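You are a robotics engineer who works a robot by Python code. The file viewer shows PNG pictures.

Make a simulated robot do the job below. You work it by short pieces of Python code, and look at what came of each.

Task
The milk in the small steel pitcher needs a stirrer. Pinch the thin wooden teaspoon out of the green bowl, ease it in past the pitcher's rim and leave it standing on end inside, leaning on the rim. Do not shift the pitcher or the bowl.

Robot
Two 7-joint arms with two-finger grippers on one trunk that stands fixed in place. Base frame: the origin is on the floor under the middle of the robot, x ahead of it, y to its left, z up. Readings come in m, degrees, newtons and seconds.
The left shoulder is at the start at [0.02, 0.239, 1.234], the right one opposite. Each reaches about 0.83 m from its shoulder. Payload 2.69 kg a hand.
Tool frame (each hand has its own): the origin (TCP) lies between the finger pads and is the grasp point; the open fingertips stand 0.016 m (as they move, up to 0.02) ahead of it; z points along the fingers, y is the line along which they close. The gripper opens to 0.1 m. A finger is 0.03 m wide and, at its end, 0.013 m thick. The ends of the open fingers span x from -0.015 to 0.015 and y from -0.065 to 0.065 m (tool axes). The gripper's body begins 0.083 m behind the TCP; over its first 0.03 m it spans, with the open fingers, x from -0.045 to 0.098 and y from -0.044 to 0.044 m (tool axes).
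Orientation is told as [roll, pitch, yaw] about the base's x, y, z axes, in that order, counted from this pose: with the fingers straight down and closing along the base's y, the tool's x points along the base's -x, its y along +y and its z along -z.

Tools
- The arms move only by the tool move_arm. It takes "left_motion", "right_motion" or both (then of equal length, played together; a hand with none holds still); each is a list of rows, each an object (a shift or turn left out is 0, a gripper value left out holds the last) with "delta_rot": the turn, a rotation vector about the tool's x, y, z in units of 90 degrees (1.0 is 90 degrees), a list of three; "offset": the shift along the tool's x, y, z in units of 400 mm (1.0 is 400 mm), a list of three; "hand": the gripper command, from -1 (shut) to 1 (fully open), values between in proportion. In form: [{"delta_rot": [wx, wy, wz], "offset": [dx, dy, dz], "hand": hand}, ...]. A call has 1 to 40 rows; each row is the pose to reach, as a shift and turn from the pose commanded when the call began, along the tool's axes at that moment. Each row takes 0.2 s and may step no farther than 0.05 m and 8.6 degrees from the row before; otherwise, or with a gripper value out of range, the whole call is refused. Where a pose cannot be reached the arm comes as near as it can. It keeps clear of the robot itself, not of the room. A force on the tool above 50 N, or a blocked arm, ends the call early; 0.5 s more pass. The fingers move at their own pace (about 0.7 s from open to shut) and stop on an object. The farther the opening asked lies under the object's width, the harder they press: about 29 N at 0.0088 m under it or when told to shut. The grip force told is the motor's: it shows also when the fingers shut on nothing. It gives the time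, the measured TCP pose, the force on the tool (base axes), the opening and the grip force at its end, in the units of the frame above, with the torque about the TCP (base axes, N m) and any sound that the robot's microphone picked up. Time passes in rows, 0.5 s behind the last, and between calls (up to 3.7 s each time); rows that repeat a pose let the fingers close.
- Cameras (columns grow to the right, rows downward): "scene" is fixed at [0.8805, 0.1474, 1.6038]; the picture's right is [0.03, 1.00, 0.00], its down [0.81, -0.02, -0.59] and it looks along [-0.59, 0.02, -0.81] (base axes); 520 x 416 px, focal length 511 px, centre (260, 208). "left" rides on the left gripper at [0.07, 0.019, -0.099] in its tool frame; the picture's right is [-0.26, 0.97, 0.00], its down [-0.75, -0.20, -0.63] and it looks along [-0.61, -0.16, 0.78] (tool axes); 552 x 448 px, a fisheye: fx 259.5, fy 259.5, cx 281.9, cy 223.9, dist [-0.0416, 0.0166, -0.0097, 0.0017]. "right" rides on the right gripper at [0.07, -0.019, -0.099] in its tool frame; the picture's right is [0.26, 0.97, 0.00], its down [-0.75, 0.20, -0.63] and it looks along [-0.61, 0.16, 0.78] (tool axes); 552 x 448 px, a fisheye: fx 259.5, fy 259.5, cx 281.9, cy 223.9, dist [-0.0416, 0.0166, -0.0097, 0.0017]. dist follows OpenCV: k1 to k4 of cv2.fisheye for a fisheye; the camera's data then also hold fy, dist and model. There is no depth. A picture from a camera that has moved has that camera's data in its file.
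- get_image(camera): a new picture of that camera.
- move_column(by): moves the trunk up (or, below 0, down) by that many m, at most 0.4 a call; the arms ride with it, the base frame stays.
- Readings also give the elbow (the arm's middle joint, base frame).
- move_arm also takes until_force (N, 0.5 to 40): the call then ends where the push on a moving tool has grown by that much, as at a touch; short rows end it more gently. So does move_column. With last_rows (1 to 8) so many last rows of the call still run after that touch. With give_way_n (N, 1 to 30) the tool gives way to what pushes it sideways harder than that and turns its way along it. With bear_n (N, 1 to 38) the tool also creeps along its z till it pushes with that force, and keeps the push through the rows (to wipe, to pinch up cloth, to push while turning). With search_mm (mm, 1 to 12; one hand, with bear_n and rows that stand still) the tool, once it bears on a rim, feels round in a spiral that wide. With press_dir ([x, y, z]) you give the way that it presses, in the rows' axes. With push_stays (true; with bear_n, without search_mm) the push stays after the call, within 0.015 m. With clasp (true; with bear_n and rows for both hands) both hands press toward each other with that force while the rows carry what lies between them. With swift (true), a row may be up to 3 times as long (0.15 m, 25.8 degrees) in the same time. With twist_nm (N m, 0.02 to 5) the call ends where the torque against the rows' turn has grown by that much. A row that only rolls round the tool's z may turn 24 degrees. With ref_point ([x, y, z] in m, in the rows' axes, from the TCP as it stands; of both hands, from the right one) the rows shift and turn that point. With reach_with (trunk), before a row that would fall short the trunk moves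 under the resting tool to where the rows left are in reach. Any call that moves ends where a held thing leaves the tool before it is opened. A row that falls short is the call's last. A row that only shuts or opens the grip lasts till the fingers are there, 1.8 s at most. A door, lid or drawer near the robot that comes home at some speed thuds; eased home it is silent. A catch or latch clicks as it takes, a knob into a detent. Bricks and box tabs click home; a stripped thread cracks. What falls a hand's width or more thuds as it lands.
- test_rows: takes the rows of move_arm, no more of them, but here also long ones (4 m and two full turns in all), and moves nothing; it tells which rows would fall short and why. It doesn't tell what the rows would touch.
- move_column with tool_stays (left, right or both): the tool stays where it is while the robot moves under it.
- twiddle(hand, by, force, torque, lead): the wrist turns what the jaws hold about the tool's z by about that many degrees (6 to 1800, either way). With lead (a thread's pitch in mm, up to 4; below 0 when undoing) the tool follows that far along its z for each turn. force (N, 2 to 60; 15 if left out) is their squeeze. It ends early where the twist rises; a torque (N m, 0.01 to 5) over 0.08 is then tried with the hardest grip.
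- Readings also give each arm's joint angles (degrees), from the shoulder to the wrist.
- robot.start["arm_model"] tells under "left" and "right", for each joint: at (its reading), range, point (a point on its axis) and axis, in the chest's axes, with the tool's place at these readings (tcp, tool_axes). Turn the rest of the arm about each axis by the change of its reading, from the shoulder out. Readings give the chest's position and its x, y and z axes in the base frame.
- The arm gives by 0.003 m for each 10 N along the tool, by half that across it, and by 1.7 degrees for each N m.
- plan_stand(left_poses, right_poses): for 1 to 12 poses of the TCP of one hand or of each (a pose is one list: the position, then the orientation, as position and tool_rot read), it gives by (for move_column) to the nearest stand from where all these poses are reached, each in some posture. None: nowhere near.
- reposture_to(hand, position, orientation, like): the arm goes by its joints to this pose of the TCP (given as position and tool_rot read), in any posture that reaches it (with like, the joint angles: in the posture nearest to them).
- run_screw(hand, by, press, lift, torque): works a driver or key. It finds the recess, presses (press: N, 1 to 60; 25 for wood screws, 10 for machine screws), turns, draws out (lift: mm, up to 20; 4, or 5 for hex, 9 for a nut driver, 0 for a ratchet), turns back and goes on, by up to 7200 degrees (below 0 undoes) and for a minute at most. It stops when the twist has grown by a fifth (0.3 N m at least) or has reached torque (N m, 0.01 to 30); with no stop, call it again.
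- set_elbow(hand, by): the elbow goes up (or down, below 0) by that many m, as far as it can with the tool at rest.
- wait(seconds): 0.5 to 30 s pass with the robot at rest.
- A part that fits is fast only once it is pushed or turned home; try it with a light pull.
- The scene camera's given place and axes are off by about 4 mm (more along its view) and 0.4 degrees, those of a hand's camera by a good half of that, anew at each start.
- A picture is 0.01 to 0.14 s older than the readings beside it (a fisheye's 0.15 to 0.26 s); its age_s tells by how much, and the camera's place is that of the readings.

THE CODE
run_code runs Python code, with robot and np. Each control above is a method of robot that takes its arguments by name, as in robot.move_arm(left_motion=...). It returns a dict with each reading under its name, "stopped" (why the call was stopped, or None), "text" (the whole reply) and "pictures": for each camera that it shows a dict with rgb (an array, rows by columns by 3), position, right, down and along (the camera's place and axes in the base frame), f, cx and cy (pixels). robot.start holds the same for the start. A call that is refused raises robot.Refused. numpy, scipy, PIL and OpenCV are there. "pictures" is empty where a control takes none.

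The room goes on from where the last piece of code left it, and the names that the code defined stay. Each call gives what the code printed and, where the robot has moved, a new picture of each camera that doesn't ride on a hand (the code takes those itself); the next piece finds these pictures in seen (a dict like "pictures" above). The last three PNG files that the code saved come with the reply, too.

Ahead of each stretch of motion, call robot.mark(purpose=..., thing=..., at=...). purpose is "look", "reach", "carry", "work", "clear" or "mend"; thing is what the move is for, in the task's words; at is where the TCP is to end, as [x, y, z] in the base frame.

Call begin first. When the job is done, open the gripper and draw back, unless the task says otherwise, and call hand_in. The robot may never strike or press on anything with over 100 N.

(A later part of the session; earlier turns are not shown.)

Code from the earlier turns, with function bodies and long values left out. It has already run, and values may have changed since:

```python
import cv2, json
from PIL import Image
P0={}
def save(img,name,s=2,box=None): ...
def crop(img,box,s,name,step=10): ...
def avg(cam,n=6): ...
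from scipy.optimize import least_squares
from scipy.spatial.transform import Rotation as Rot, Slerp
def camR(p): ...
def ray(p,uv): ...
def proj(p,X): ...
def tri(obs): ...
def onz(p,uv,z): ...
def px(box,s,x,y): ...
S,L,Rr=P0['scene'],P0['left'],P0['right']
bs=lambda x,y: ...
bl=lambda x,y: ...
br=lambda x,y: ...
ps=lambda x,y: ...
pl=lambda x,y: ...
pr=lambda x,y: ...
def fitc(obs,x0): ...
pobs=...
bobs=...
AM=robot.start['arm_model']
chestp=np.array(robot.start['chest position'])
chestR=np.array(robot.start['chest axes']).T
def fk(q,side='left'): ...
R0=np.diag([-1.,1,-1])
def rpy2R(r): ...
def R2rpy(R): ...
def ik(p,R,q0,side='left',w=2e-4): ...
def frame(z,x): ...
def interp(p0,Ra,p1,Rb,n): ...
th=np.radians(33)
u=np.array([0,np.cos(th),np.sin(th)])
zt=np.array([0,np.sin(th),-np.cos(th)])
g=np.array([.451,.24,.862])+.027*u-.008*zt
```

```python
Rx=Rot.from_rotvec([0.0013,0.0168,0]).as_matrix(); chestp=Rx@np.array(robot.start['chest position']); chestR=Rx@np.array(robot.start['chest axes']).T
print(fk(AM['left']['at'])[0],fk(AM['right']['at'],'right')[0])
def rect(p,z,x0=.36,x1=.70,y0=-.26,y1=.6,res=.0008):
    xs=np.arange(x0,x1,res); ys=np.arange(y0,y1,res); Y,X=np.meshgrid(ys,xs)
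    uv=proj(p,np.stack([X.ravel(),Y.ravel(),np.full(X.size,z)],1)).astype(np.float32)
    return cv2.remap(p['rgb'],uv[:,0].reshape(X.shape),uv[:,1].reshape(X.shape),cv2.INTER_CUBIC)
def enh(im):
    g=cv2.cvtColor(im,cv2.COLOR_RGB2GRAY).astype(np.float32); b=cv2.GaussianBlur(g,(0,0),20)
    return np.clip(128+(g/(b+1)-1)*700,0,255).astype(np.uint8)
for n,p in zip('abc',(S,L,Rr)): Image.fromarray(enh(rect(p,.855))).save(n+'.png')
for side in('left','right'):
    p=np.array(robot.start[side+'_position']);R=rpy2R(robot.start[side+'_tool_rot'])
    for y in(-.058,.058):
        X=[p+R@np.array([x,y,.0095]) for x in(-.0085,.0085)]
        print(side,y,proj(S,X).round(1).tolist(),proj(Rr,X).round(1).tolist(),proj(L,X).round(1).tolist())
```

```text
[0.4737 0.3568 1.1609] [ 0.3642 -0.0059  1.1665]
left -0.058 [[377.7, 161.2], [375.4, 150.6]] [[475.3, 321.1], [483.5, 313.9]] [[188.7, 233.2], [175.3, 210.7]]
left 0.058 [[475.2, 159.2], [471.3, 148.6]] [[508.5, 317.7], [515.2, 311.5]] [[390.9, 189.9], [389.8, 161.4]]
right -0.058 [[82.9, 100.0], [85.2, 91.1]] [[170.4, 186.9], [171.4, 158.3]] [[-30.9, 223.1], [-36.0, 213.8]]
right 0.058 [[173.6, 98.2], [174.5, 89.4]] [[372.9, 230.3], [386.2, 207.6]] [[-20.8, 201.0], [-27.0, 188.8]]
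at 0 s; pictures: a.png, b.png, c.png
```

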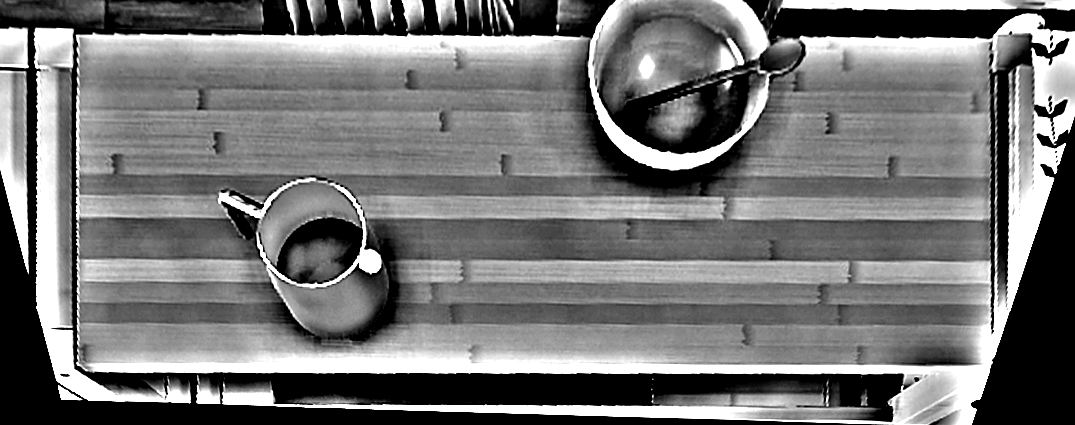

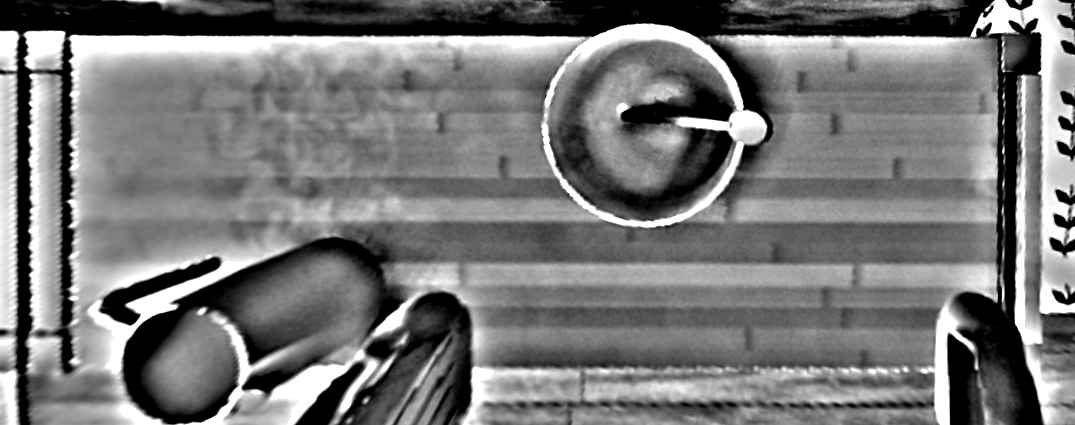

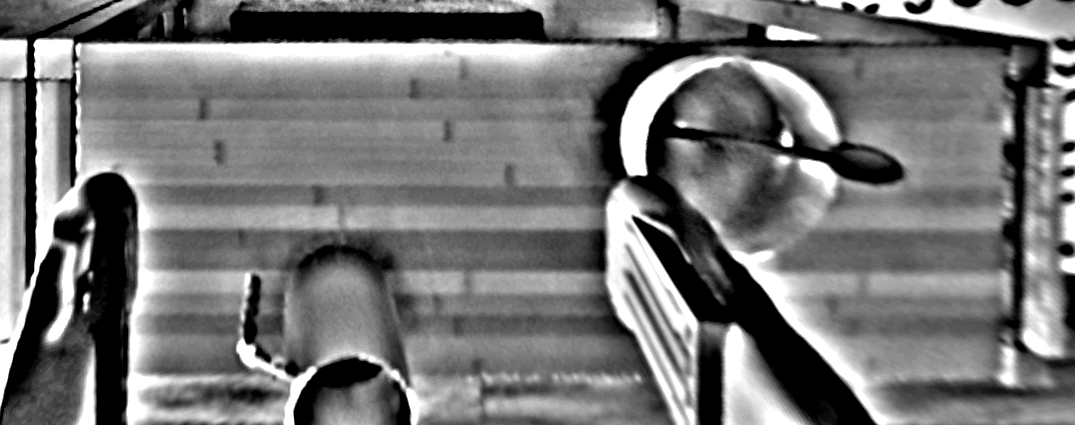

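```python
knots=[(458,60),(410,79),(443,121),(504,164),(203,99),(217,142),(846,61),(797,81),(829,123),(893,166),(725,207),(630,229),(772,250),(849,271),(822,294),(839,314),(746,335),(861,355),(462,271),(433,293),(453,314),(975,102)]
K=[np.array([.36+b*.0008,-.26+a*.0008,.855]) for a,b in knots]
Kuv=[proj(S,k)[0] for k in K]
def patch(p,X,h,res=.0008):
    a=np.arange(-h,h+1)*res; Y,Xx=np.meshgrid(a+X[1],a+X[0])
    uv=proj(p,np.stack([Xx.ravel(),Y.ravel(),np.full(Y.size,X[2])],1)).astype(np.float32)
    g=np.log(cv2.cvtColor(p['rgb'],cv2.COLOR_RGB2GRAY).astype(np.float32)+1)
    g=cv2.remap(g,uv[:,0].reshape(Y.shape),uv[:,1].reshape(Y.shape),cv2.INTER_CUBIC)
    return cv2.GaussianBlur(g,(0,0),1.3)-cv2.GaussianBlur(g,(0,0),5)
def match(pa,pb,X,h=16,sr=12,res=.0008):
    a=patch(pa,X,h+12)[12:-12,12:-12]; b=patch(pb,X,h+sr+12)[12:-12,12:-12]
    c=cv2.matchTemplate(b,a,cv2.TM_CCOEFF_NORMED); i,j=np.unravel_index(c.argmax(),c.shape)
    if i in(0,2*sr) or j in(0,2*sr): return None,0
    di=.5*(c[i-1,j]-c[i+1,j])/(c[i-1,j]-2*c[i,j]+c[i+1,j]); dj=.5*(c[i,j-1]-c[i,j+1])/(c[i,j-1]-2*c[i,j]+c[i,j+1])
    return proj(pb,X+np.array([(i+di-sr)*res,(j+dj-sr)*res,0]))[0],c[i,j]
views={'S':(S,'scene'),'L0':(L,'left'),'R0':(Rr,'right')}
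tobs=[{'S':uv} for uv in Kuv]
for o in tobs:
    X=onz(S,o['S'],.861)
    for n in('L0','R0'):
        uv,c=match(S,views[n][0],X)
        if c>.7:o[n]=uv
print([list(o) for o in tobs])
fobs={'hend':{'S':bs(252,563),'L0':bl(332,441)},'neck':{'S':bs(790,390),'L0':bl(750,350),'R0':br(725,562)},
 'tip':{'S':bs(966,338),'L0':bl(922,325),'R0':br(850,645)},'headc':{'S':bs(876,364),'L0':bl(832,336),'R0':br(785,600)},
 'spout':{'S':ps(817,505),'L0':pl(583,655),'R0':pr(730,803)},'knee':{'S':ps(100,215),'L0':pl(100,510),'R0':pr(122,385)}}
def corr(p,d):
    q=dict(p); R=camR(p); q['position']=p['position']+R@d[:3]; R2=R@Rot.from_rotvec(d[3:]).as_matrix()
    q['right'],q['down'],q['along']=R2.T; return q
nm={id(S):'S',id(L):'L0',id(Rr):'R0'}
circ={'pit':[(nm[id(p)],uv) for p,uv in pobs],'bowl':[(nm[id(p)],uv) for p,uv in bobs]}
def BA():
    T=[o for o in tobs if len(o)>1]; F=list(fobs)
    x0=np.r_[np.zeros(18),.86,np.ravel([onz(S,o['S'],.86)[:2] for o in T]),np.ravel([tri([(views[n][0],uv) for n,uv in fobs[f].items()])[0] for f in F]),.5925,.0106,.959,.037,.453,.274,.9225,.066]
    ci={'scene':0,'left':6,'right':12}
    def cams(x): return {n:corr(p,x[ci[c]:ci[c]+6]) for n,(p,c) in views.items()}
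    def res(x):
        C=cams(x); r=[x[:6]/[.003,.003,.005,.005,.005,.005],x[6:12]/([.0016]*3+[.003]*3),x[12:18]/([.0016]*3+[.003]*3)]
        k=19
        for o in T:
            X=np.r_[x[k:k+2],x[18]];k+=2
            for n,uv in o.items(): r.append((proj(C[n],X)[0]-uv)/.3)
        for f in F:
            X=x[k:k+3];k+=3
            for n,uv in fobs[f].items(): r.append((proj(C[n],X)[0]-uv)/.7)
        for f in circ:
            c=x[k:k+4];k+=4
            for n,uv in circ[f]:
                X=onz(C[n],uv,c[2]); r.append([(np.hypot(*(X[:2]-c[:2]))-c[3])/.0007])
        return np.concatenate(r)
    s=least_squares(res,x0,loss='soft_l1',x_scale=.001); x=s.x; sd=np.sqrt(np.diag(np.linalg.inv(s.jac.T@s.jac)))
    print('rms',np.sqrt(np.mean(s.fun**2)),'max',abs(s.fun).max()); print('cams',x[:18].reshape(3,6)); print('table',x[18],sd[18])
    k=19+2*len(T); out={'table':x[18]}
    for f in F: out[f]=x[k:k+3]; print(f,x[k:k+3],sd[k:k+3]);k+=3
    for f in circ: out[f]=x[k:k+4]; print(f,x[k:k+4],sd[k:k+4]);k+=4
    return out,cams(x),{c:x[i:i+6] for c,i in ci.items()}
G,C,D=BA()
```

```text
[['S', 'L0', 'R0'], ['S', 'L0', 'R0'], ['S', 'L0', 'R0'], ['S', 'L0', 'R0'], ['S', 'L0', 'R0'], ['S', 'R0'], ['S', 'L0', 'R0'], ['S'], ['S', 'L0'], ['S', 'L0'], ['S'], ['S'], ['S', 'L0'], ['S', 'L0', 'R0'], ['S', 'L0', 'R0'], ['S', 'L0'], ['S', 'L0'], ['S', 'L0'], ['S', 'R0'], ['S', 'R0'], ['S', 'R0'], ['S', 'L0']]
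rms 0.7834066171751598 max 7.281342612331893
cams [[-0.0052 -0.0032 -0.005  -0.0029  0.0084 -0.0031]
 [ 0.      0.0004  0.0011 -0.0044  0.0016 -0.0001]
 [ 0.0013 -0.0003 -0.      0.0012  0.0011 -0.0015]]
table 0.8612383905393648 0.002927036288341318
hend [0.4524 0.2422 0.8675] [0.0019 0.0017 0.0036]
neck [0.453  0.3324 0.9247] [0.0017 0.0017 0.0029]
tip [0.4536 0.3603 0.9408] [0.0018 0.0018 0.0029]
headc [0.4531 0.3461 0.9321] [0.0018 0.0017 0.0029]
spout [0.6117 0.0512 0.9578] [0.0023 0.002  0.0026]
knee [ 0.5619 -0.0528  0.9473] [0.0022 0.0024 0.0027]
pit [0.5927 0.0112 0.9593 0.037 ] [0.0021 0.002  0.0024 0.0003]
bowl [0.4533 0.275  0.9229 0.066 ] [0.0016 0.0015 0.0026 0.0004]
at 0 s; pictures: none, as the robot has not moved
```

```python
def toolcam(p,pos,R):
    q=dict(p); q['position']=R.T@(p['position']-pos)
    for k in('right','down','along'): q[k]=R.T@p[k]
    return q
pL0=np.array(robot.start['left_position']);RL0=rpy2R(robot.start['left_tool_rot'])
Lt=toolcam(C['L0'],pL0,RL0); St=toolcam(C['S'],pL0,RL0); Rt=toolcam(C['R0'],pL0,RL0)
print(Lt['position'])
def mirror(p):
    q=dict(p);return q
def symtri(p,uvp,uvm):
    o1,d1=ray(p,uvp);o2,d2=ray(p,uvm);M=np.array([1,-1,1]);o2=o2*M;d2=d2*M
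    t=np.linalg.lstsq(np.stack([d1,-d2],1),o2-o1,rcond=None)[0];return o1+d1*t[0],o2+d2*t[1]
print('hinge',symtri(Lt,(799/2-.5,665/2-.5),(312/2-.5,709/2-.5)))
def plane_img(p,o,ax,ay,rx,ry,res=.0002,grid=.01):
    xs=np.arange(*rx,res);ys=np.arange(*ry,res);A,B=np.meshgrid(xs,ys)
    X=np.array(o)+A.ravel()[:,None]*np.array(ax)+B.ravel()[:,None]*np.array(ay)
    uv=proj(p,X).astype(np.float32); im=cv2.remap(p['rgb'],uv[:,0].reshape(A.shape),uv[:,1].reshape(A.shape),cv2.INTER_CUBIC); ov=im.copy()
    for v in np.arange(np.ceil(rx[0]/grid)*grid,rx[1],grid):
        x=int(round((v-rx[0])/res)); cv2.line(ov,(x,0),(x,im.shape[0]),(0,255,255),1)
    for v in np.arange(np.ceil(ry[0]/grid)*grid,ry[1],grid):
        y=int(round((v-ry[0])/res)); cv2.line(ov,(0,y),(im.shape[1],y),(0,255,255),1)
    im=cv2.addWeighted(im,.75,ov,.25,0)
    for v in np.arange(np.ceil(rx[0]/grid)*grid,rx[1],grid): cv2.putText(im,'%d'%round(v*1000),(int((v-rx[0])/res)-8,12),0,.4,(255,255,0),1)
    for v in np.arange(np.ceil(ry[0]/grid)*grid,ry[1],grid): cv2.putText(im,'%d'%round(v*1000),(2,int((v-ry[0])/res)+4),0,.4,(255,255,0),1)
    return im
Image.fromarray(plane_img(Lt,[.011,0,0],[0,1,0],[0,0,1],(-.09,.09),(-.1,.04))).save('a.png')
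Image.fromarray(np.hstack([plane_img(Rt,[0,-.064,0],[1,0,0],[0,-.15,1],(-.04,.04),(-.1,.04)),plane_img(Rt,[0,.05,0],[1,0,0],[0,.15,1],(-.04,.04),(-.1,.04)),plane_img(Lt,[0,-.05,0],[1,0,0],[0,-.15,1],(-.04,.04),(-.1,.04))])).save('b.png')
```

```text
[ 0.0687  0.0193 -0.0993]
hinge (array([ 0.0147,  0.0316, -0.0767]), array([ 0.0147,  0.0316, -0.0767]))
at 0 s; pictures: a.png, b.png
```

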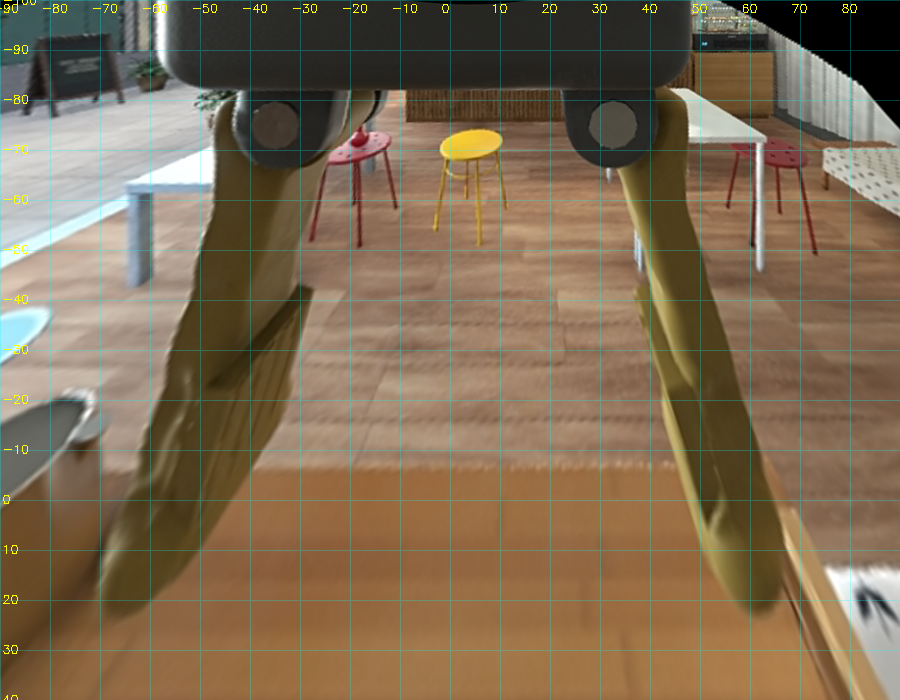

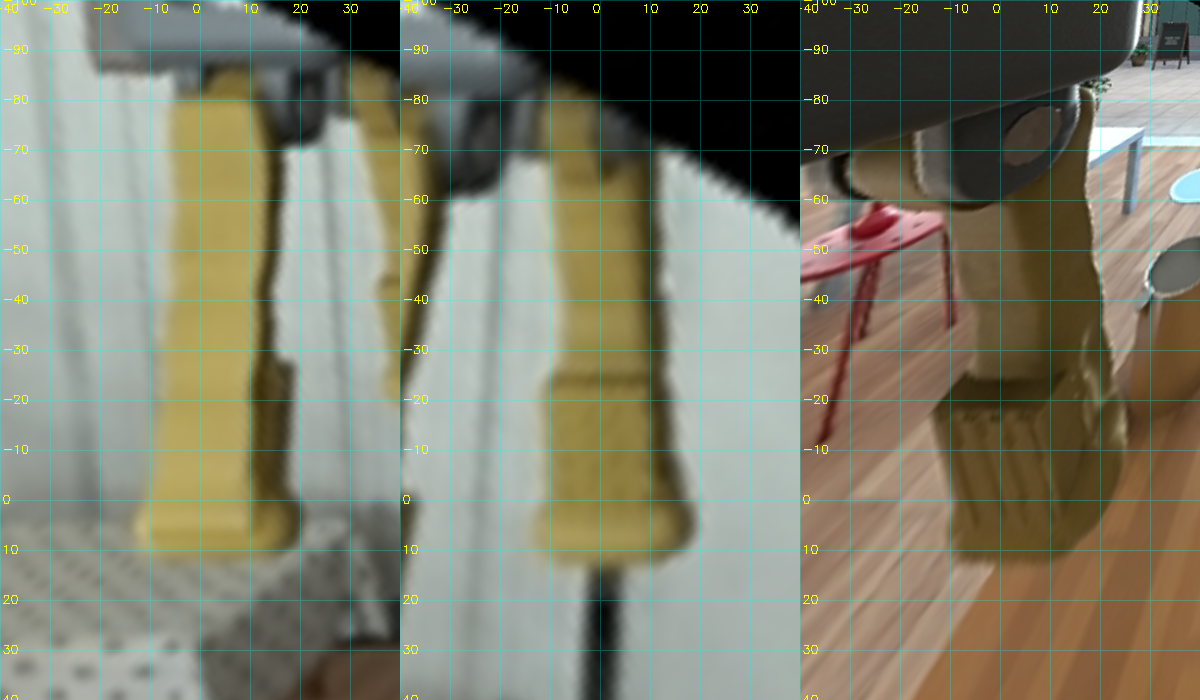

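```python
def finger_dist(Pt,w,hw=.012):
    # distance of tool-frame points from the fingers, tip gap w
    Pt=np.atleast_2d(Pt); y=np.abs(Pt[:,1])-.0316; z=Pt[:,2]+.0767
    a=np.arcsin((w/2+.0065-.0316)/.09); l=y*np.sin(a)+z*np.cos(a); n=y*np.cos(a)-z*np.sin(a)
    q=np.stack([np.abs(Pt[:,0])-hw,np.abs(n-.002)-.008,np.abs(l-.04)-.05],1)
    d1=np.linalg.norm(np.maximum(q,0),axis=1)+np.minimum(q.max(1),0)
    d2=np.sqrt(np.maximum(np.abs(Pt[:,0])-.0085,0)**2+n**2+(l-.09)**2)-.0065
    q=np.stack([np.abs(Pt[:,0])-.016,np.hypot(y,z)-.010],1); d3=np.linalg.norm(np.maximum(q,0),axis=1)
    q=np.abs(Pt-[.0265,0,-.11])-[.0715,.044,.027]; d4=np.linalg.norm(np.maximum(q,0),axis=1)
    return np.minimum.reduce([d1,d2,d3,d4])
an=np.linspace(0,2*np.pi,240)
def ring(c): return np.stack([c[0]+c[3]*np.cos(an),c[1]+c[3]*np.sin(an),np.full(an.size,c[2])],1)
e0=G['hend']; u=G['tip']-e0; Ls=np.linalg.norm(u); u/=Ls; el=np.degrees(np.arcsin(u[2])); print(Ls,el)
for s in(.022,.026,.03):
  for t in(20,24,28,32):
    zt=np.array([0,np.sin(np.radians(t)),-np.cos(np.radians(t))]); Rg=frame(zt,u); p=e0+s*u-.008*zt
    cb=finger_dist((ring(G['bowl'])-p)@Rg,.022).min()-.002
    low=(p+Rg@[-.0085,0,.012])[2]-.0065-(e0[2]-.002)
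    out=[]
    for ph in(15,20,25):
        be=np.radians(ph+t-el); Rp=frame([np.cos(be),0,-np.sin(be)],[0,0,-1]); up=np.array([np.sin(np.radians(ph)),0,np.cos(np.radians(ph))])
        best=max((finger_dist((ring([0,0,.9593,.037])-(np.array([h-.095*up[0]/up[2],0,.8645])+(Ls-s)*up-.008*Rp[:,2]))@Rp,.016).min()-.001,h) for h in np.arange(0,.03,.001))
        out.append((ph,round(best[0]*1000,1),round(best[1],3)))
    print(s,t,'bowl rim %.1f floor %.1f'%(cb*1000,low*1000),out)
```

```text
0.13899406634702863 31.805519633261195
0.022 20 bowl rim 7.0 floor 0.4 [(15, np.float64(7.0), np.float64(0.01)), (20, np.float64(6.6), np.float64(0.008)), (25, np.float64(5.5), np.float64(0.01))]
0.022 24 bowl rim 3.8 floor -0.0 [(15, np.float64(8.8), np.float64(0.006)), (20, np.float64(8.1), np.float64(0.006)), (25, np.float64(7.0), np.float64(0.008))]
0.022 28 bowl rim 0.4 floor -0.4 [(15, np.float64(10.3), np.float64(0.004)), (20, np.float64(9.3), np.float64(0.004)), (25, np.float64(8.1), np.float64(0.006))]
0.022 32 bowl rim -2.4 floor -0.8 [(15, np.float64(11.2), np.float64(0.001)), (20, np.float64(10.3), np.float64(0.002)), (25, np.float64(9.0), np.float64(0.005))]
0.026 20 bowl rim 10.1 floor 2.5 [(15, np.float64(3.3), np.float64(0.014)), (20, np.float64(3.3), np.float64(0.013)), (25, np.float64(2.7), np.float64(0.015))]
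0.026 24 bowl rim 7.1 floor 2.1 [(15, np.float64(5.4), np.float64(0.011)), (20, np.float64(5.2), np.float64(0.011)), (25, np.float64(4.4), np.float64(0.013))]
0.026 28 bowl rim 3.9 floor 1.7 [(15, np.float64(7.1), np.float64(0.009)), (20, np.float64(6.7), np.float64(0.009)), (25, np.float64(5.8), np.float64(0.011))]
0.026 32 bowl rim 0.4 floor 1.3 [(15, np.float64(8.5), np.float64(0.007)), (20, np.float64(7.9), np.float64(0.008)), (25, np.float64(6.8), np.float64(0.009))]
0.03 20 bowl rim 13.1 floor 4.6 [(15, np.float64(-0.4), np.float64(0.019)), (20, np.float64(0.1), np.float64(0.019)), (25, np.float64(-0.2), np.float64(0.02))]
0.03 24 bowl rim 10.3 floor 4.2 [(15, np.float64(2.0), np.float64(0.016)), (20, np.float64(2.2), np.float64(0.016)), (25, np.float64(1.6), np.float64(0.017))]
0.03 28 bowl rim 7.1 floor 3.8 [(15, np.float64(4.0), np.float64(0.014)), (20, np.float64(4.0), np.float64(0.014)), (25, np.float64(3.2), np.float64(0.015))]
0.03 32 bowl rim 3.8 floor 3.4 [(15, np.float64(5.7), np.float64(0.012)), (20, np.float64(5.4), np.float64(0.012)), (25, np.float64(4.5), np.float64(0.013))]
at 0 s; pictures: none, as the robot has not moved
```

```python
last=robot.start
def cur(): return np.array(last['left_position']),rpy2R(last['left_tool_rot'])
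def mkrows(poses,hands=None,base=None):
    p0,Ra=base or cur(); rows=[]
    for i,(p,R) in enumerate(poses):
        r={'delta_rot':(Rot.from_matrix(Ra.T@R).as_rotvec()/(np.pi/2)).tolist(),'offset':(Ra.T@(p-p0)/.4).tolist()}
        if hands is not None: r['hand']=float(hands[i])
        rows.append(r)
    return rows
def ease(n,a=.25):
    t=(np.arange(n)+.5)/n; v=np.minimum(1,np.minimum(t,1-t)/a); v=np.sin(v*np.pi/2); return np.cumsum(v)/v.sum()
def line(p1,R1,n,base=None):
    p0,Ra=base or cur(); sl=Slerp([0,1],Rot.from_matrix([Ra,R1])); return [(p0+(p1-p0)*t,sl(min(t,1)).as_matrix()) for t in ease(n)]
def show(r): print({k:v for k,v in r.items() if k.startswith('left') or k in('stopped','t','chest position') or 'sound' in k})
t=np.radians(24); zt=np.array([0,np.sin(t),-np.cos(t)]); Rg=frame(zt,u); pg=e0+.026*u-.008*zt
ppre=pg-.075*zt; print(pg,ppre,R2rpy(Rg))
poses=line(ppre,Rg,15); hands=1+(-.56-1)*ease(15)
print(robot.test_rows(left_motion=mkrows(poses,hands))['text'])
def placeR(hd,be):
    h=np.radians(hd);b=np.radians(be);return frame([np.cos(h)*np.cos(b),np.sin(h)*np.cos(b),-np.sin(b)],[0,0,-1])
Rp=placeR(-45,12); pp=np.array([.598,.006,.975])
print(robot.test_rows(left_motion=mkrows([(ppre,Rg),(pg,Rg),(pg+[0,0,.1],Rg),(pp+[0,0,.125],Rp),(pp,Rp)]))['text'])
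```

```text
[0.4526 0.2611 0.8885] [0.4526 0.2306 0.957 ] [ -0.22    23.9991 -90.5408]
every row is in reach
every row is in reach
at 0 s; pictures: scene
```

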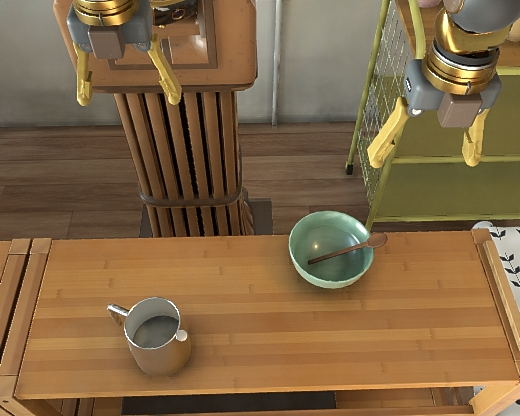

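```python
robot.mark(purpose='reach',thing='thin wooden teaspoon',at=pg.round(4).tolist())
last=robot.move_arm(left_motion=mkrows(poses,hands)); show(last)
L1=avg('left',4); S1=avg('scene',3); R1=avg('right',3); pose1=cur()
save(L1['rgb'],'a.png'); save(R1['rgb'],'b.png')
```

```text
{'stopped': None, 't': 4.4, 'left_position': [0.4507, 0.231, 0.9573], 'left_tool_rot': [-0.3, 24.0, -90.5], 'left_wrist_force': [-0.1, -0.2, 0.1], 'left_ft_torque': [-0.03, 0.05, -0.03], 'left_gripper_width': 0.0236, 'left_gripper_force': 0.1, 'left_joint angles': [129.5, -12.4, 5.7, 104.1, -37.0, -34.9, -44.7], 'left_elbow': [0.2797, 0.1666, 1.4127], "left joints allow a turn about the tool's z of": [150.0, -20.0], 'chest position': [0.0211, 0.0016, 1.2325]}
at 4 s; pictures: scene, a.png, b.png
```

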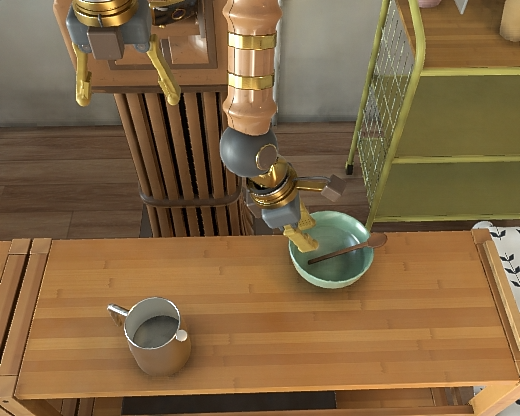

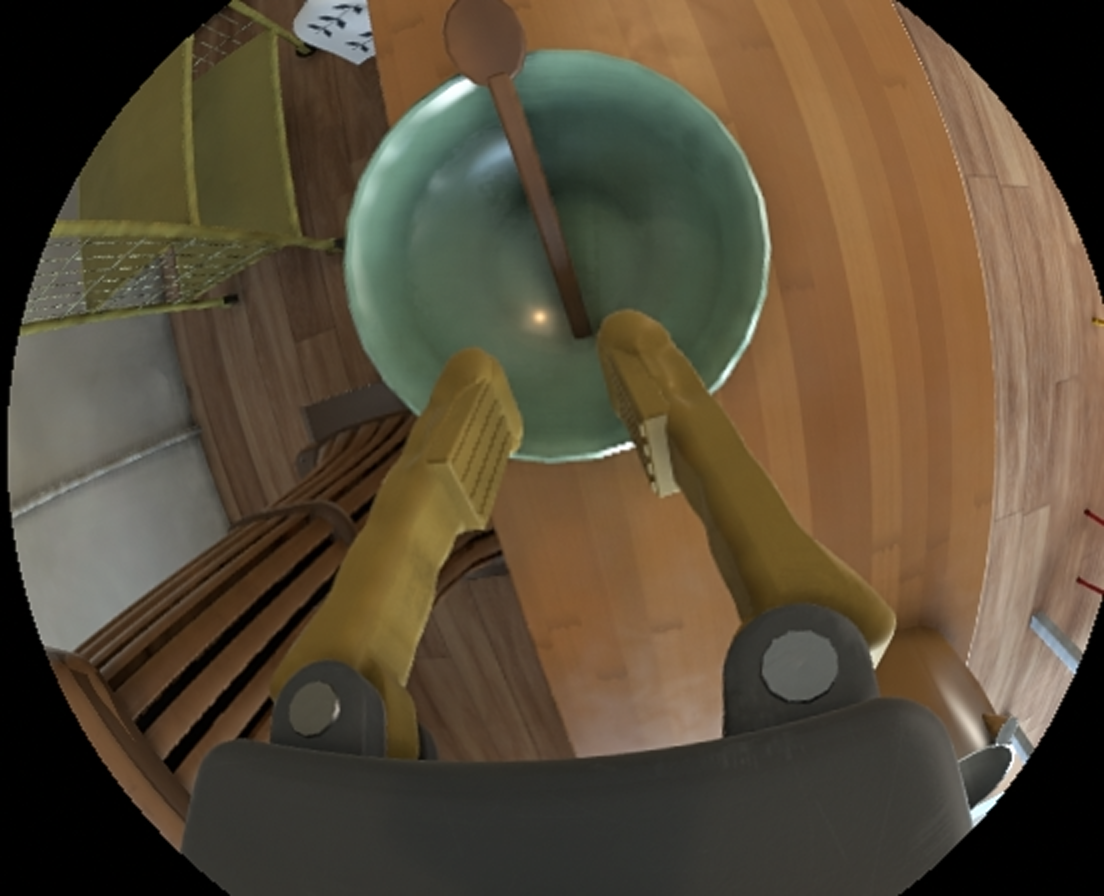

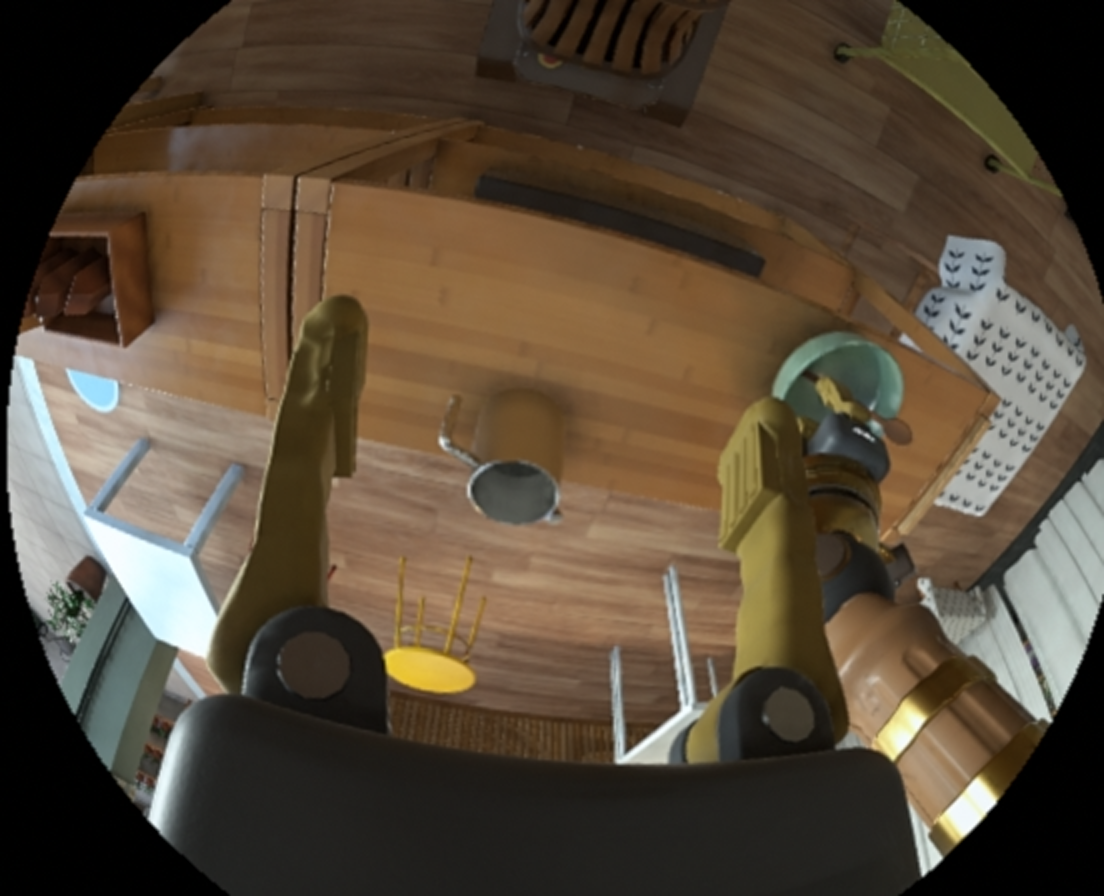

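```python
print(R1['position'],R1['along'],Rr['position'],Rr['along'],last['right_position'],last['right_tool_rot'])
crop(L1['rgb'],(205,0,325,180),6,'a.png')
crop(L1['rgb'],(165,15,395,240),4,'b.png',20)
L1t=toolcam(corr(L1,D['left']),*pose1); print(L1t['position'],L1t['along'],Lt['along'])
Image.fromarray(plane_img(L1t,[.0085,0,0],[0,1,0],[0,0,1],(-.06,.06),(-.1,.04),res=.00015)).save('c.png')
```

```text
[ 0.2964 -0.0263  1.2654] [ 0.6084  0.1597 -0.7774] [ 0.2964 -0.0238  1.2678] [ 0.6074  0.1602 -0.778 ] [0.3647, -0.007, 1.1658] [-0.2, 0.1, 0.0]
[ 0.0695  0.0196 -0.0987] [-0.6126 -0.1628  0.7734] [-0.612  -0.1612  0.7743]
at 4 s; pictures: a.png, b.png, c.png
```

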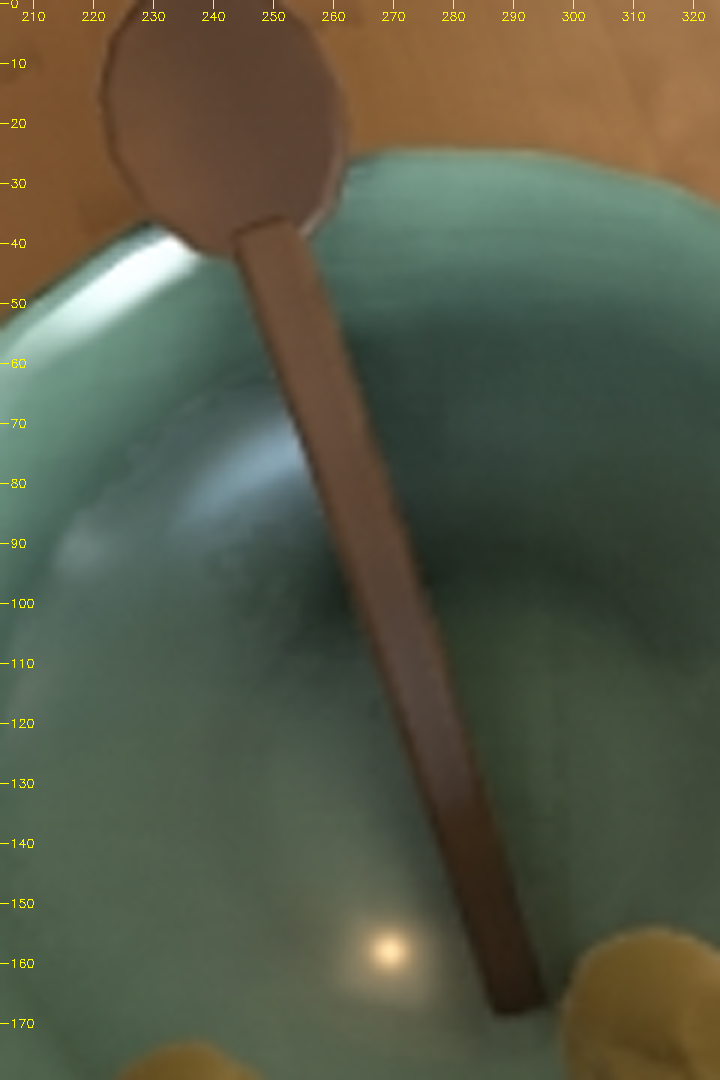

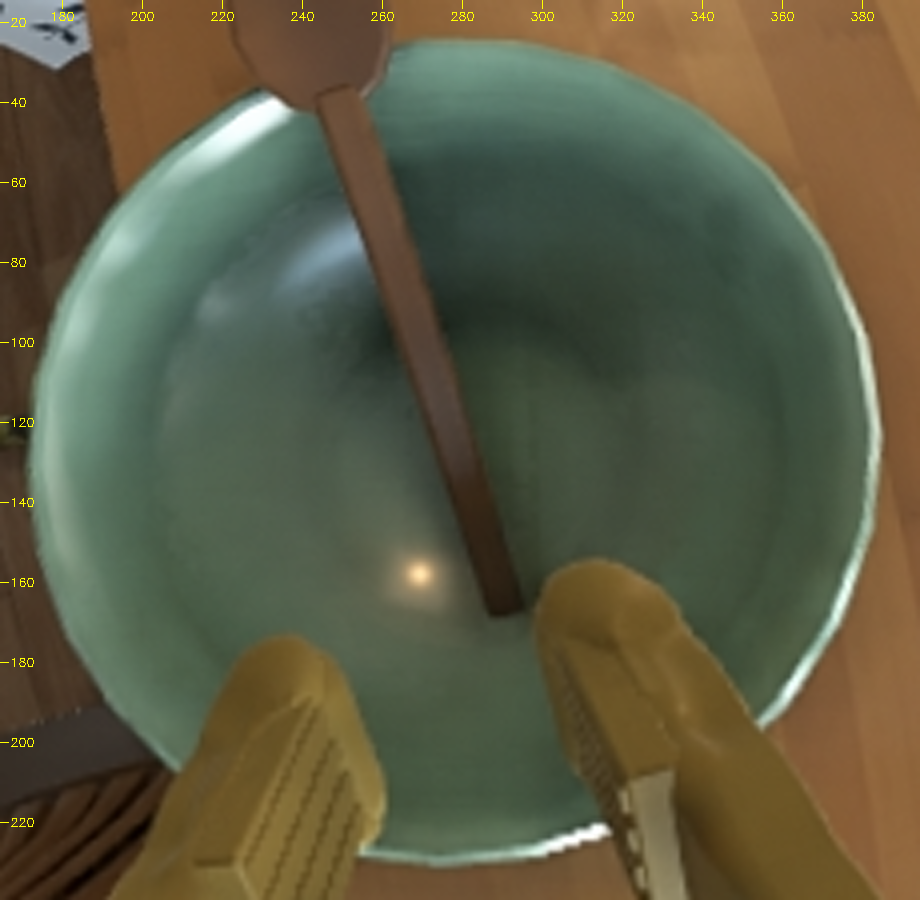

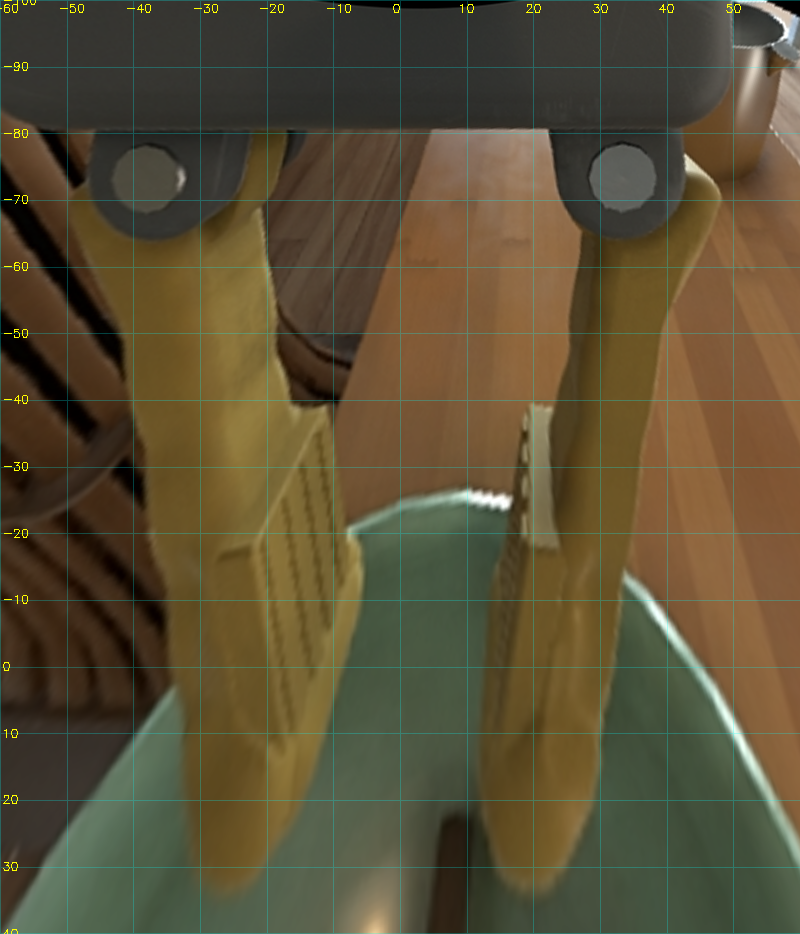

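```python
views['L1']=(L1,'left'); views['R1']=(R1,'right')
for o in tobs:
    X=onz(C['S'],o['S'],G['table'])
    for n in('L1','R1'):
        pc=corr(views[n][0],D[views[n][1]]); q=proj(pc,X)[0]
        if not(10<q[0]<540 and 10<q[1]<350): continue
        uv,c=match(C['S'],pc,X,sr=7)
        if c>.7:o[n]=uv
print([list(o) for o in tobs])
a1=lambda x,y:px((205,0),6,x,y); b1=lambda x,y:px((165,15),4,x,y)
fobs['hend']['L1']=a1(518,1010); fobs['neck']['L1']=a1(262,222); fobs['neck']['L0']=bl(757,349); fobs['neck']['S']=bs(793,386); fobs['headc']['L1']=a1(224,112)
circ['bowl']+=[('L1',b1(*a)) for a in [(480,45),(620,72),(755,170),(840,290),(876,430),(850,580),(790,695),(580,838),(440,858),(160,740),(85,630),(38,470),(65,310),(135,190),(240,108)]]
def BA(verbose=True):
    T=[o for o in tobs if len(o)>1]; F=list(fobs); V=[n for n in views if n!='S']
    x0=np.r_[np.zeros(18),.86,np.ravel([onz(S,o['S'],.86)[:2] for o in T]),np.ravel([tri([(views[n][0],uv) for n,uv in fobs[f].items()])[0] for f in F]),.5925,.0106,.959,.037,.453,.274,.9225,.066,np.zeros(6*len(V))]
    ci={'scene':0,'left':6,'right':12}; nv=6*len(V)
    def cams(x):
        e=dict(zip(V,x[-nv:].reshape(-1,6))); return {n:corr(p,x[ci[c]:ci[c]+6]+e.get(n,0)) for n,(p,c) in views.items()}
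    def res(x):
        C=cams(x); r=[x[:6]/[.003,.003,.005,.005,.005,.005],x[6:12]/([.0016]*3+[.003]*3),x[12:18]/([.0016]*3+[.003]*3),x[-nv:]/(([.0007]*3+[.0012]*3)*len(V))]
        k=19
        for o in T:
            X=np.r_[x[k:k+2],x[18]];k+=2
            for n,uv in o.items(): r.append((proj(C[n],X)[0]-uv)/.3)
        for f in F:
            X=x[k:k+3];k+=3
            for n,uv in fobs[f].items(): r.append((proj(C[n],X)[0]-uv)/.7)
        for f in circ:
            c=x[k:k+4];k+=4
            for n,uv in circ[f]:
                X=onz(C[n],uv,c[2]); r.append([(np.hypot(*(X[:2]-c[:2]))-c[3])/.0007])
        return np.concatenate(r)
    s=least_squares(res,x0,loss='soft_l1',x_scale=.001,max_nfev=25); x=s.x; sd=np.sqrt(np.diag(np.linalg.inv(s.jac.T@s.jac)))
    print('rms',np.sqrt(np.mean(s.fun**2)),'max',abs(s.fun).max()); print('cams',x[:18].reshape(3,6)); print(V,x[-nv:].reshape(-1,6)); print('table',x[18],sd[18])
    k=19+2*len(T); out={'table':x[18]}; C=cams(x)
    for f in F: out[f]=x[k:k+3]; print(f,x[k:k+3],sd[k:k+3],{n:(proj(C[n],out[f])[0]-uv).round(1).tolist() for n,uv in fobs[f].items()});k+=3
    for f in circ: out[f]=x[k:k+4]; print(f,x[k:k+4],sd[k:k+4]);k+=4
    return out,C,{c:x[i:i+6] for c,i in ci.items()}
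G,C,D=BA()
crop(S1['rgb'],(255,200,345,280),12,'a.png')
crop(L1['rgb'],(200,145,350,275),7,'b.png')
```

```text
[['S', 'L0', 'R0', 'L1', 'R1'], ['S', 'L0', 'R0', 'L1', 'R1'], ['S', 'L0', 'R0', 'L1', 'R1'], ['S', 'L0', 'R0', 'R1'], ['S', 'L0', 'R0', 'R1'], ['S', 'R0', 'R1'], ['S', 'L0', 'R0', 'R1'], ['S'], ['S', 'L0'], ['S', 'L0'], ['S'], ['S'], ['S', 'L0', 'L1'], ['S', 'L0', 'R0'], ['S', 'L0', 'R0'], ['S', 'L0'], ['S', 'L0', 'L1'], ['S', 'L0'], ['S', 'R0', 'L1', 'R1'], ['S', 'R0', 'L1', 'R1'], ['S', 'R0', 'L1', 'R1'], ['S', 'L0']]
rms 0.7377335829327666 max 7.226664626297558
cams [[-0.0036 -0.0023 -0.0051 -0.0021  0.0078 -0.003 ]
 [ 0.0008  0.0019  0.0015 -0.0017  0.0015 -0.0001]
 [ 0.0025  0.0003  0.0002 -0.0001  0.0012 -0.0015]]
['L0', 'R0', 'L1', 'R1'] [[ 0.0001  0.      0.0001 -0.0005  0.0001  0.0001]
 [-0.0002 -0.      0.0004  0.0001 -0.0005 -0.0002]
 [ 0.      0.0002  0.0002  0.0003  0.0001 -0.0001]
 [ 0.0006  0.0001 -0.0003 -0.0001  0.0008  0.    ]]
table 0.8620450667994324 0.0023706247513005188
hend [0.4532 0.2433 0.8684] [0.0011 0.001  0.0032] {'S': [0.1, -0.1], 'L0': [0.2, -0.1], 'L1': [0.1, 0.1]}
neck [0.454  0.3342 0.9265] [0.001  0.0011 0.0025] {'S': [0.4, -0.1], 'L0': [0.1, -0.1], 'R0': [0.3, 0.8], 'L1': [0.1, 0.5]}
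tip [0.4546 0.361  0.9414] [0.0012 0.0011 0.0026] {'S': [0.0, 0.1], 'L0': [-0.0, -0.5], 'R0': [-0.4, 0.5]}
headc [0.4541 0.3468 0.9327] [0.001  0.0011 0.0024] {'S': [-0.2, 0.1], 'L0': [0.0, -0.3], 'R0': [-0.2, 0.4], 'L1': [-0.0, -0.0]}
spout [0.6124 0.0524 0.9583] [0.0018 0.0016 0.0023] {'S': [-0.3, 0.0], 'L0': [0.0, -0.1], 'R0': [0.3, 0.1]}
knee [ 0.5627 -0.0516  0.9478] [0.0018 0.002  0.0024] {'S': [-0.0, 0.3], 'L0': [-0.8, -0.0], 'R0': [0.3, 0.0]}
pit [0.5934 0.0123 0.9598 0.0369] [0.0016 0.0016 0.002  0.0003]
bowl [0.4543 0.2757 0.9234 0.0658] [0.001  0.0008 0.0021 0.0004]
at 4 s; pictures: a.png, b.png
```

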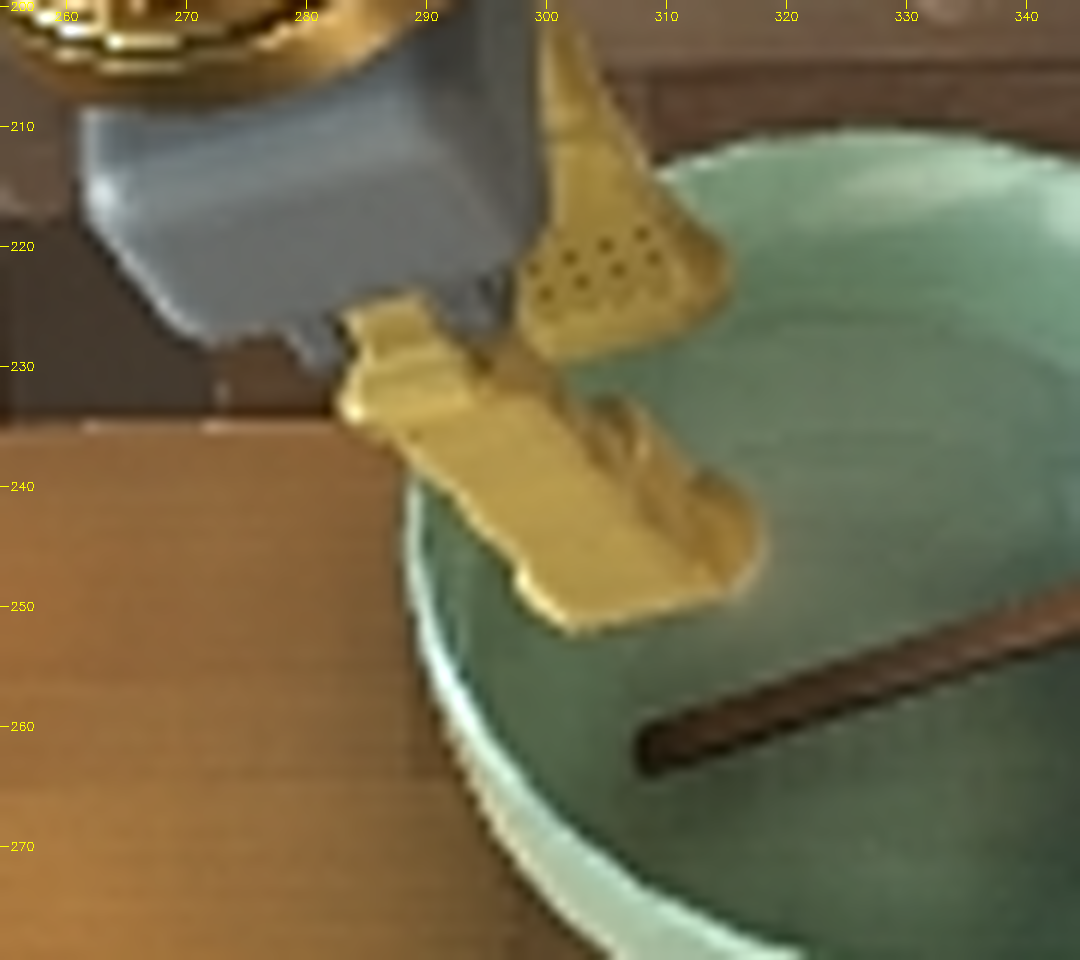

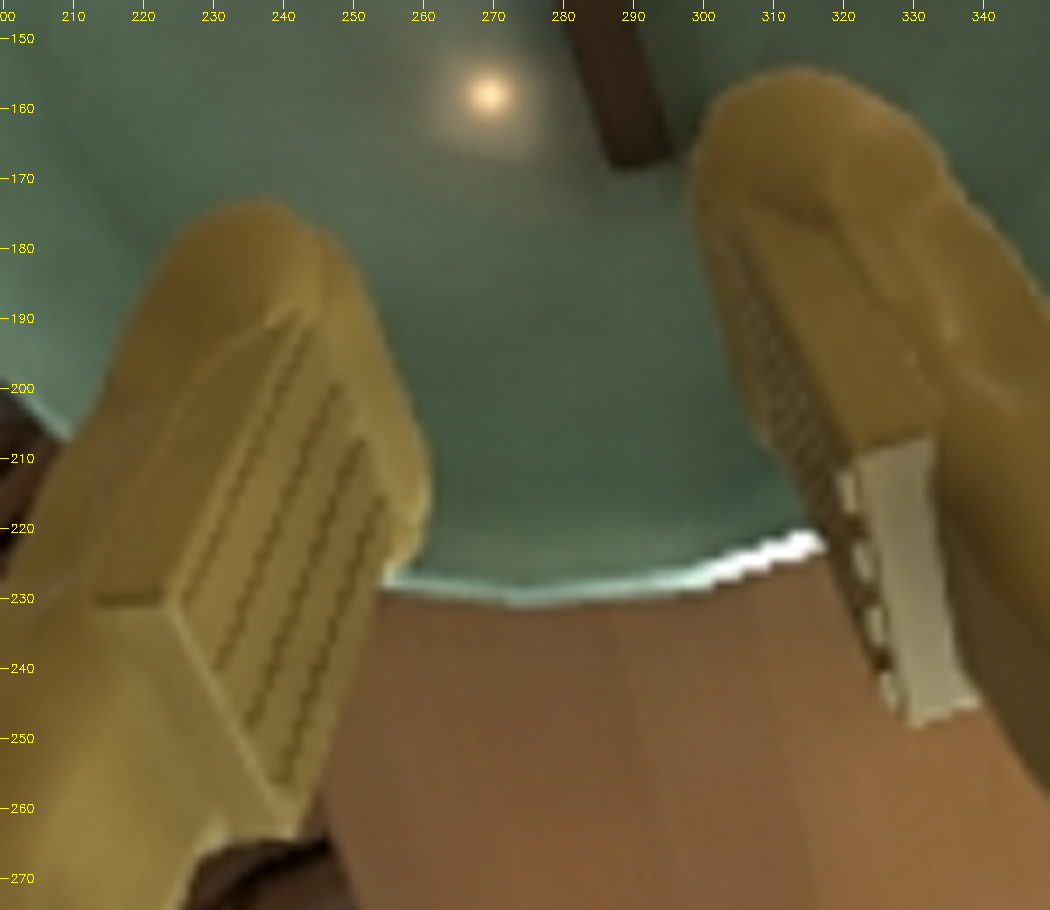

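```python
f1=lambda x,y:px((200,145),7,x,y); s1=lambda x,y:px((255,200),12,x,y)
L1t=toolcam(C['L1'],*pose1); S1t=toolcam(C['S'],*pose1); S1t['rgb']=S1['rgb']; print(L1t['position'])
print('pad near',symtri(L1t,f1(855,460),f1(168,603))); print('pad far',symtri(L1t,f1(915,725),f1(292,838)))
print('sphere near',symtri(L1t,f1(800,180),f1(255,305)))
print('hinge',symtri(L1t,(799/2-.5,665/2-.5),(312/2-.5,709/2-.5)))
print('sph +y',tri([(L1t,f1(800,180)),(S1t,s1(715,527))]))
print('sph -y',tri([(L1t,f1(255,305)),(S1t,s1(678,275))]))
print('sph -y far',tri([(L1t,f1(340,490)),(S1t,s1(567,312))]))
def onplane(p,uv,o,n):
    c,d=ray(p,uv); n=np.array(n,float); return c+d*((np.array(o)-c)@n)/(d@n)
for nm_,uv in [('groove end',f1(300,312)),('groove start',f1(185,600))]: print(nm_,onplane(L1t,uv,[.008,0,0],[1,0,0]))
for f in('hend','neck','tip'): print(f,pose1[1].T@(G[f]-pose1[0]))
u=G['neck']-G['hend'];u/=np.linalg.norm(u); nrm=np.cross([1,0,0],u); print(np.degrees(np.arcsin(u[2])))
for a,b in [((493,1015),(546,1003)),((235,240),(293,222)),((355,610),(425,590))]:
    A,B=onplane(C['L1'],a1(*a),G['hend'],nrm),onplane(C['L1'],a1(*b),G['hend'],nrm); print(A,B,np.linalg.norm(A-B))
```

```text
[ 0.0676  0.0198 -0.0994]
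pad near (array([ 0.0095,  0.0196, -0.0225]), array([ 0.0097,  0.0196, -0.0224]))
pad far (array([-0.0111,  0.02  , -0.0224]), array([-0.011 ,  0.02  , -0.0222]))
sphere near (array([0.0079, 0.0201, 0.0124]), array([0.0082, 0.0201, 0.0126]))
hinge (array([ 0.0126,  0.0321, -0.0764]), array([ 0.0127,  0.0321, -0.0763]))
sph +y (array([0.0109, 0.0202, 0.0078]), [array([ 0.1, -1. ]), array([-0.3, -0.1])])
sph -y (array([ 0.0098, -0.0191,  0.0092]), [array([-0.2,  0.6]), array([0.2, 0.1])])
sph -y far (array([-0.0059, -0.0177,  0.0081]), [array([ 0.4, -0.7]), array([-0.2, -0.2])])
groove end [ 0.008  -0.0163  0.0103]
groove start [ 0.008  -0.0197 -0.0202]
hend [-0.0249  0.0029  0.0862]
neck [0.0818 0.0028 0.0701]
tip [0.1123 0.0031 0.0674]
32.59637501763914
[0.4498 0.2436 0.8685] [0.457  0.2435 0.8685] 0.0072479253263667935
[0.4508 0.3336 0.9262] [0.457  0.3336 0.9262] 0.006240254774068306
[0.4496 0.2945 0.9011] [0.4578 0.2946 0.9012] 0.008234283538728232
at 4 s; pictures: none, as the robot has not moved
```

```python
crop(L['rgb'],(145,185,215,280),10,'a.png'); crop(L['rgb'],(360,135,430,245),9,'b.png')
```

```text
at 4 s; pictures: a.png, b.png
```

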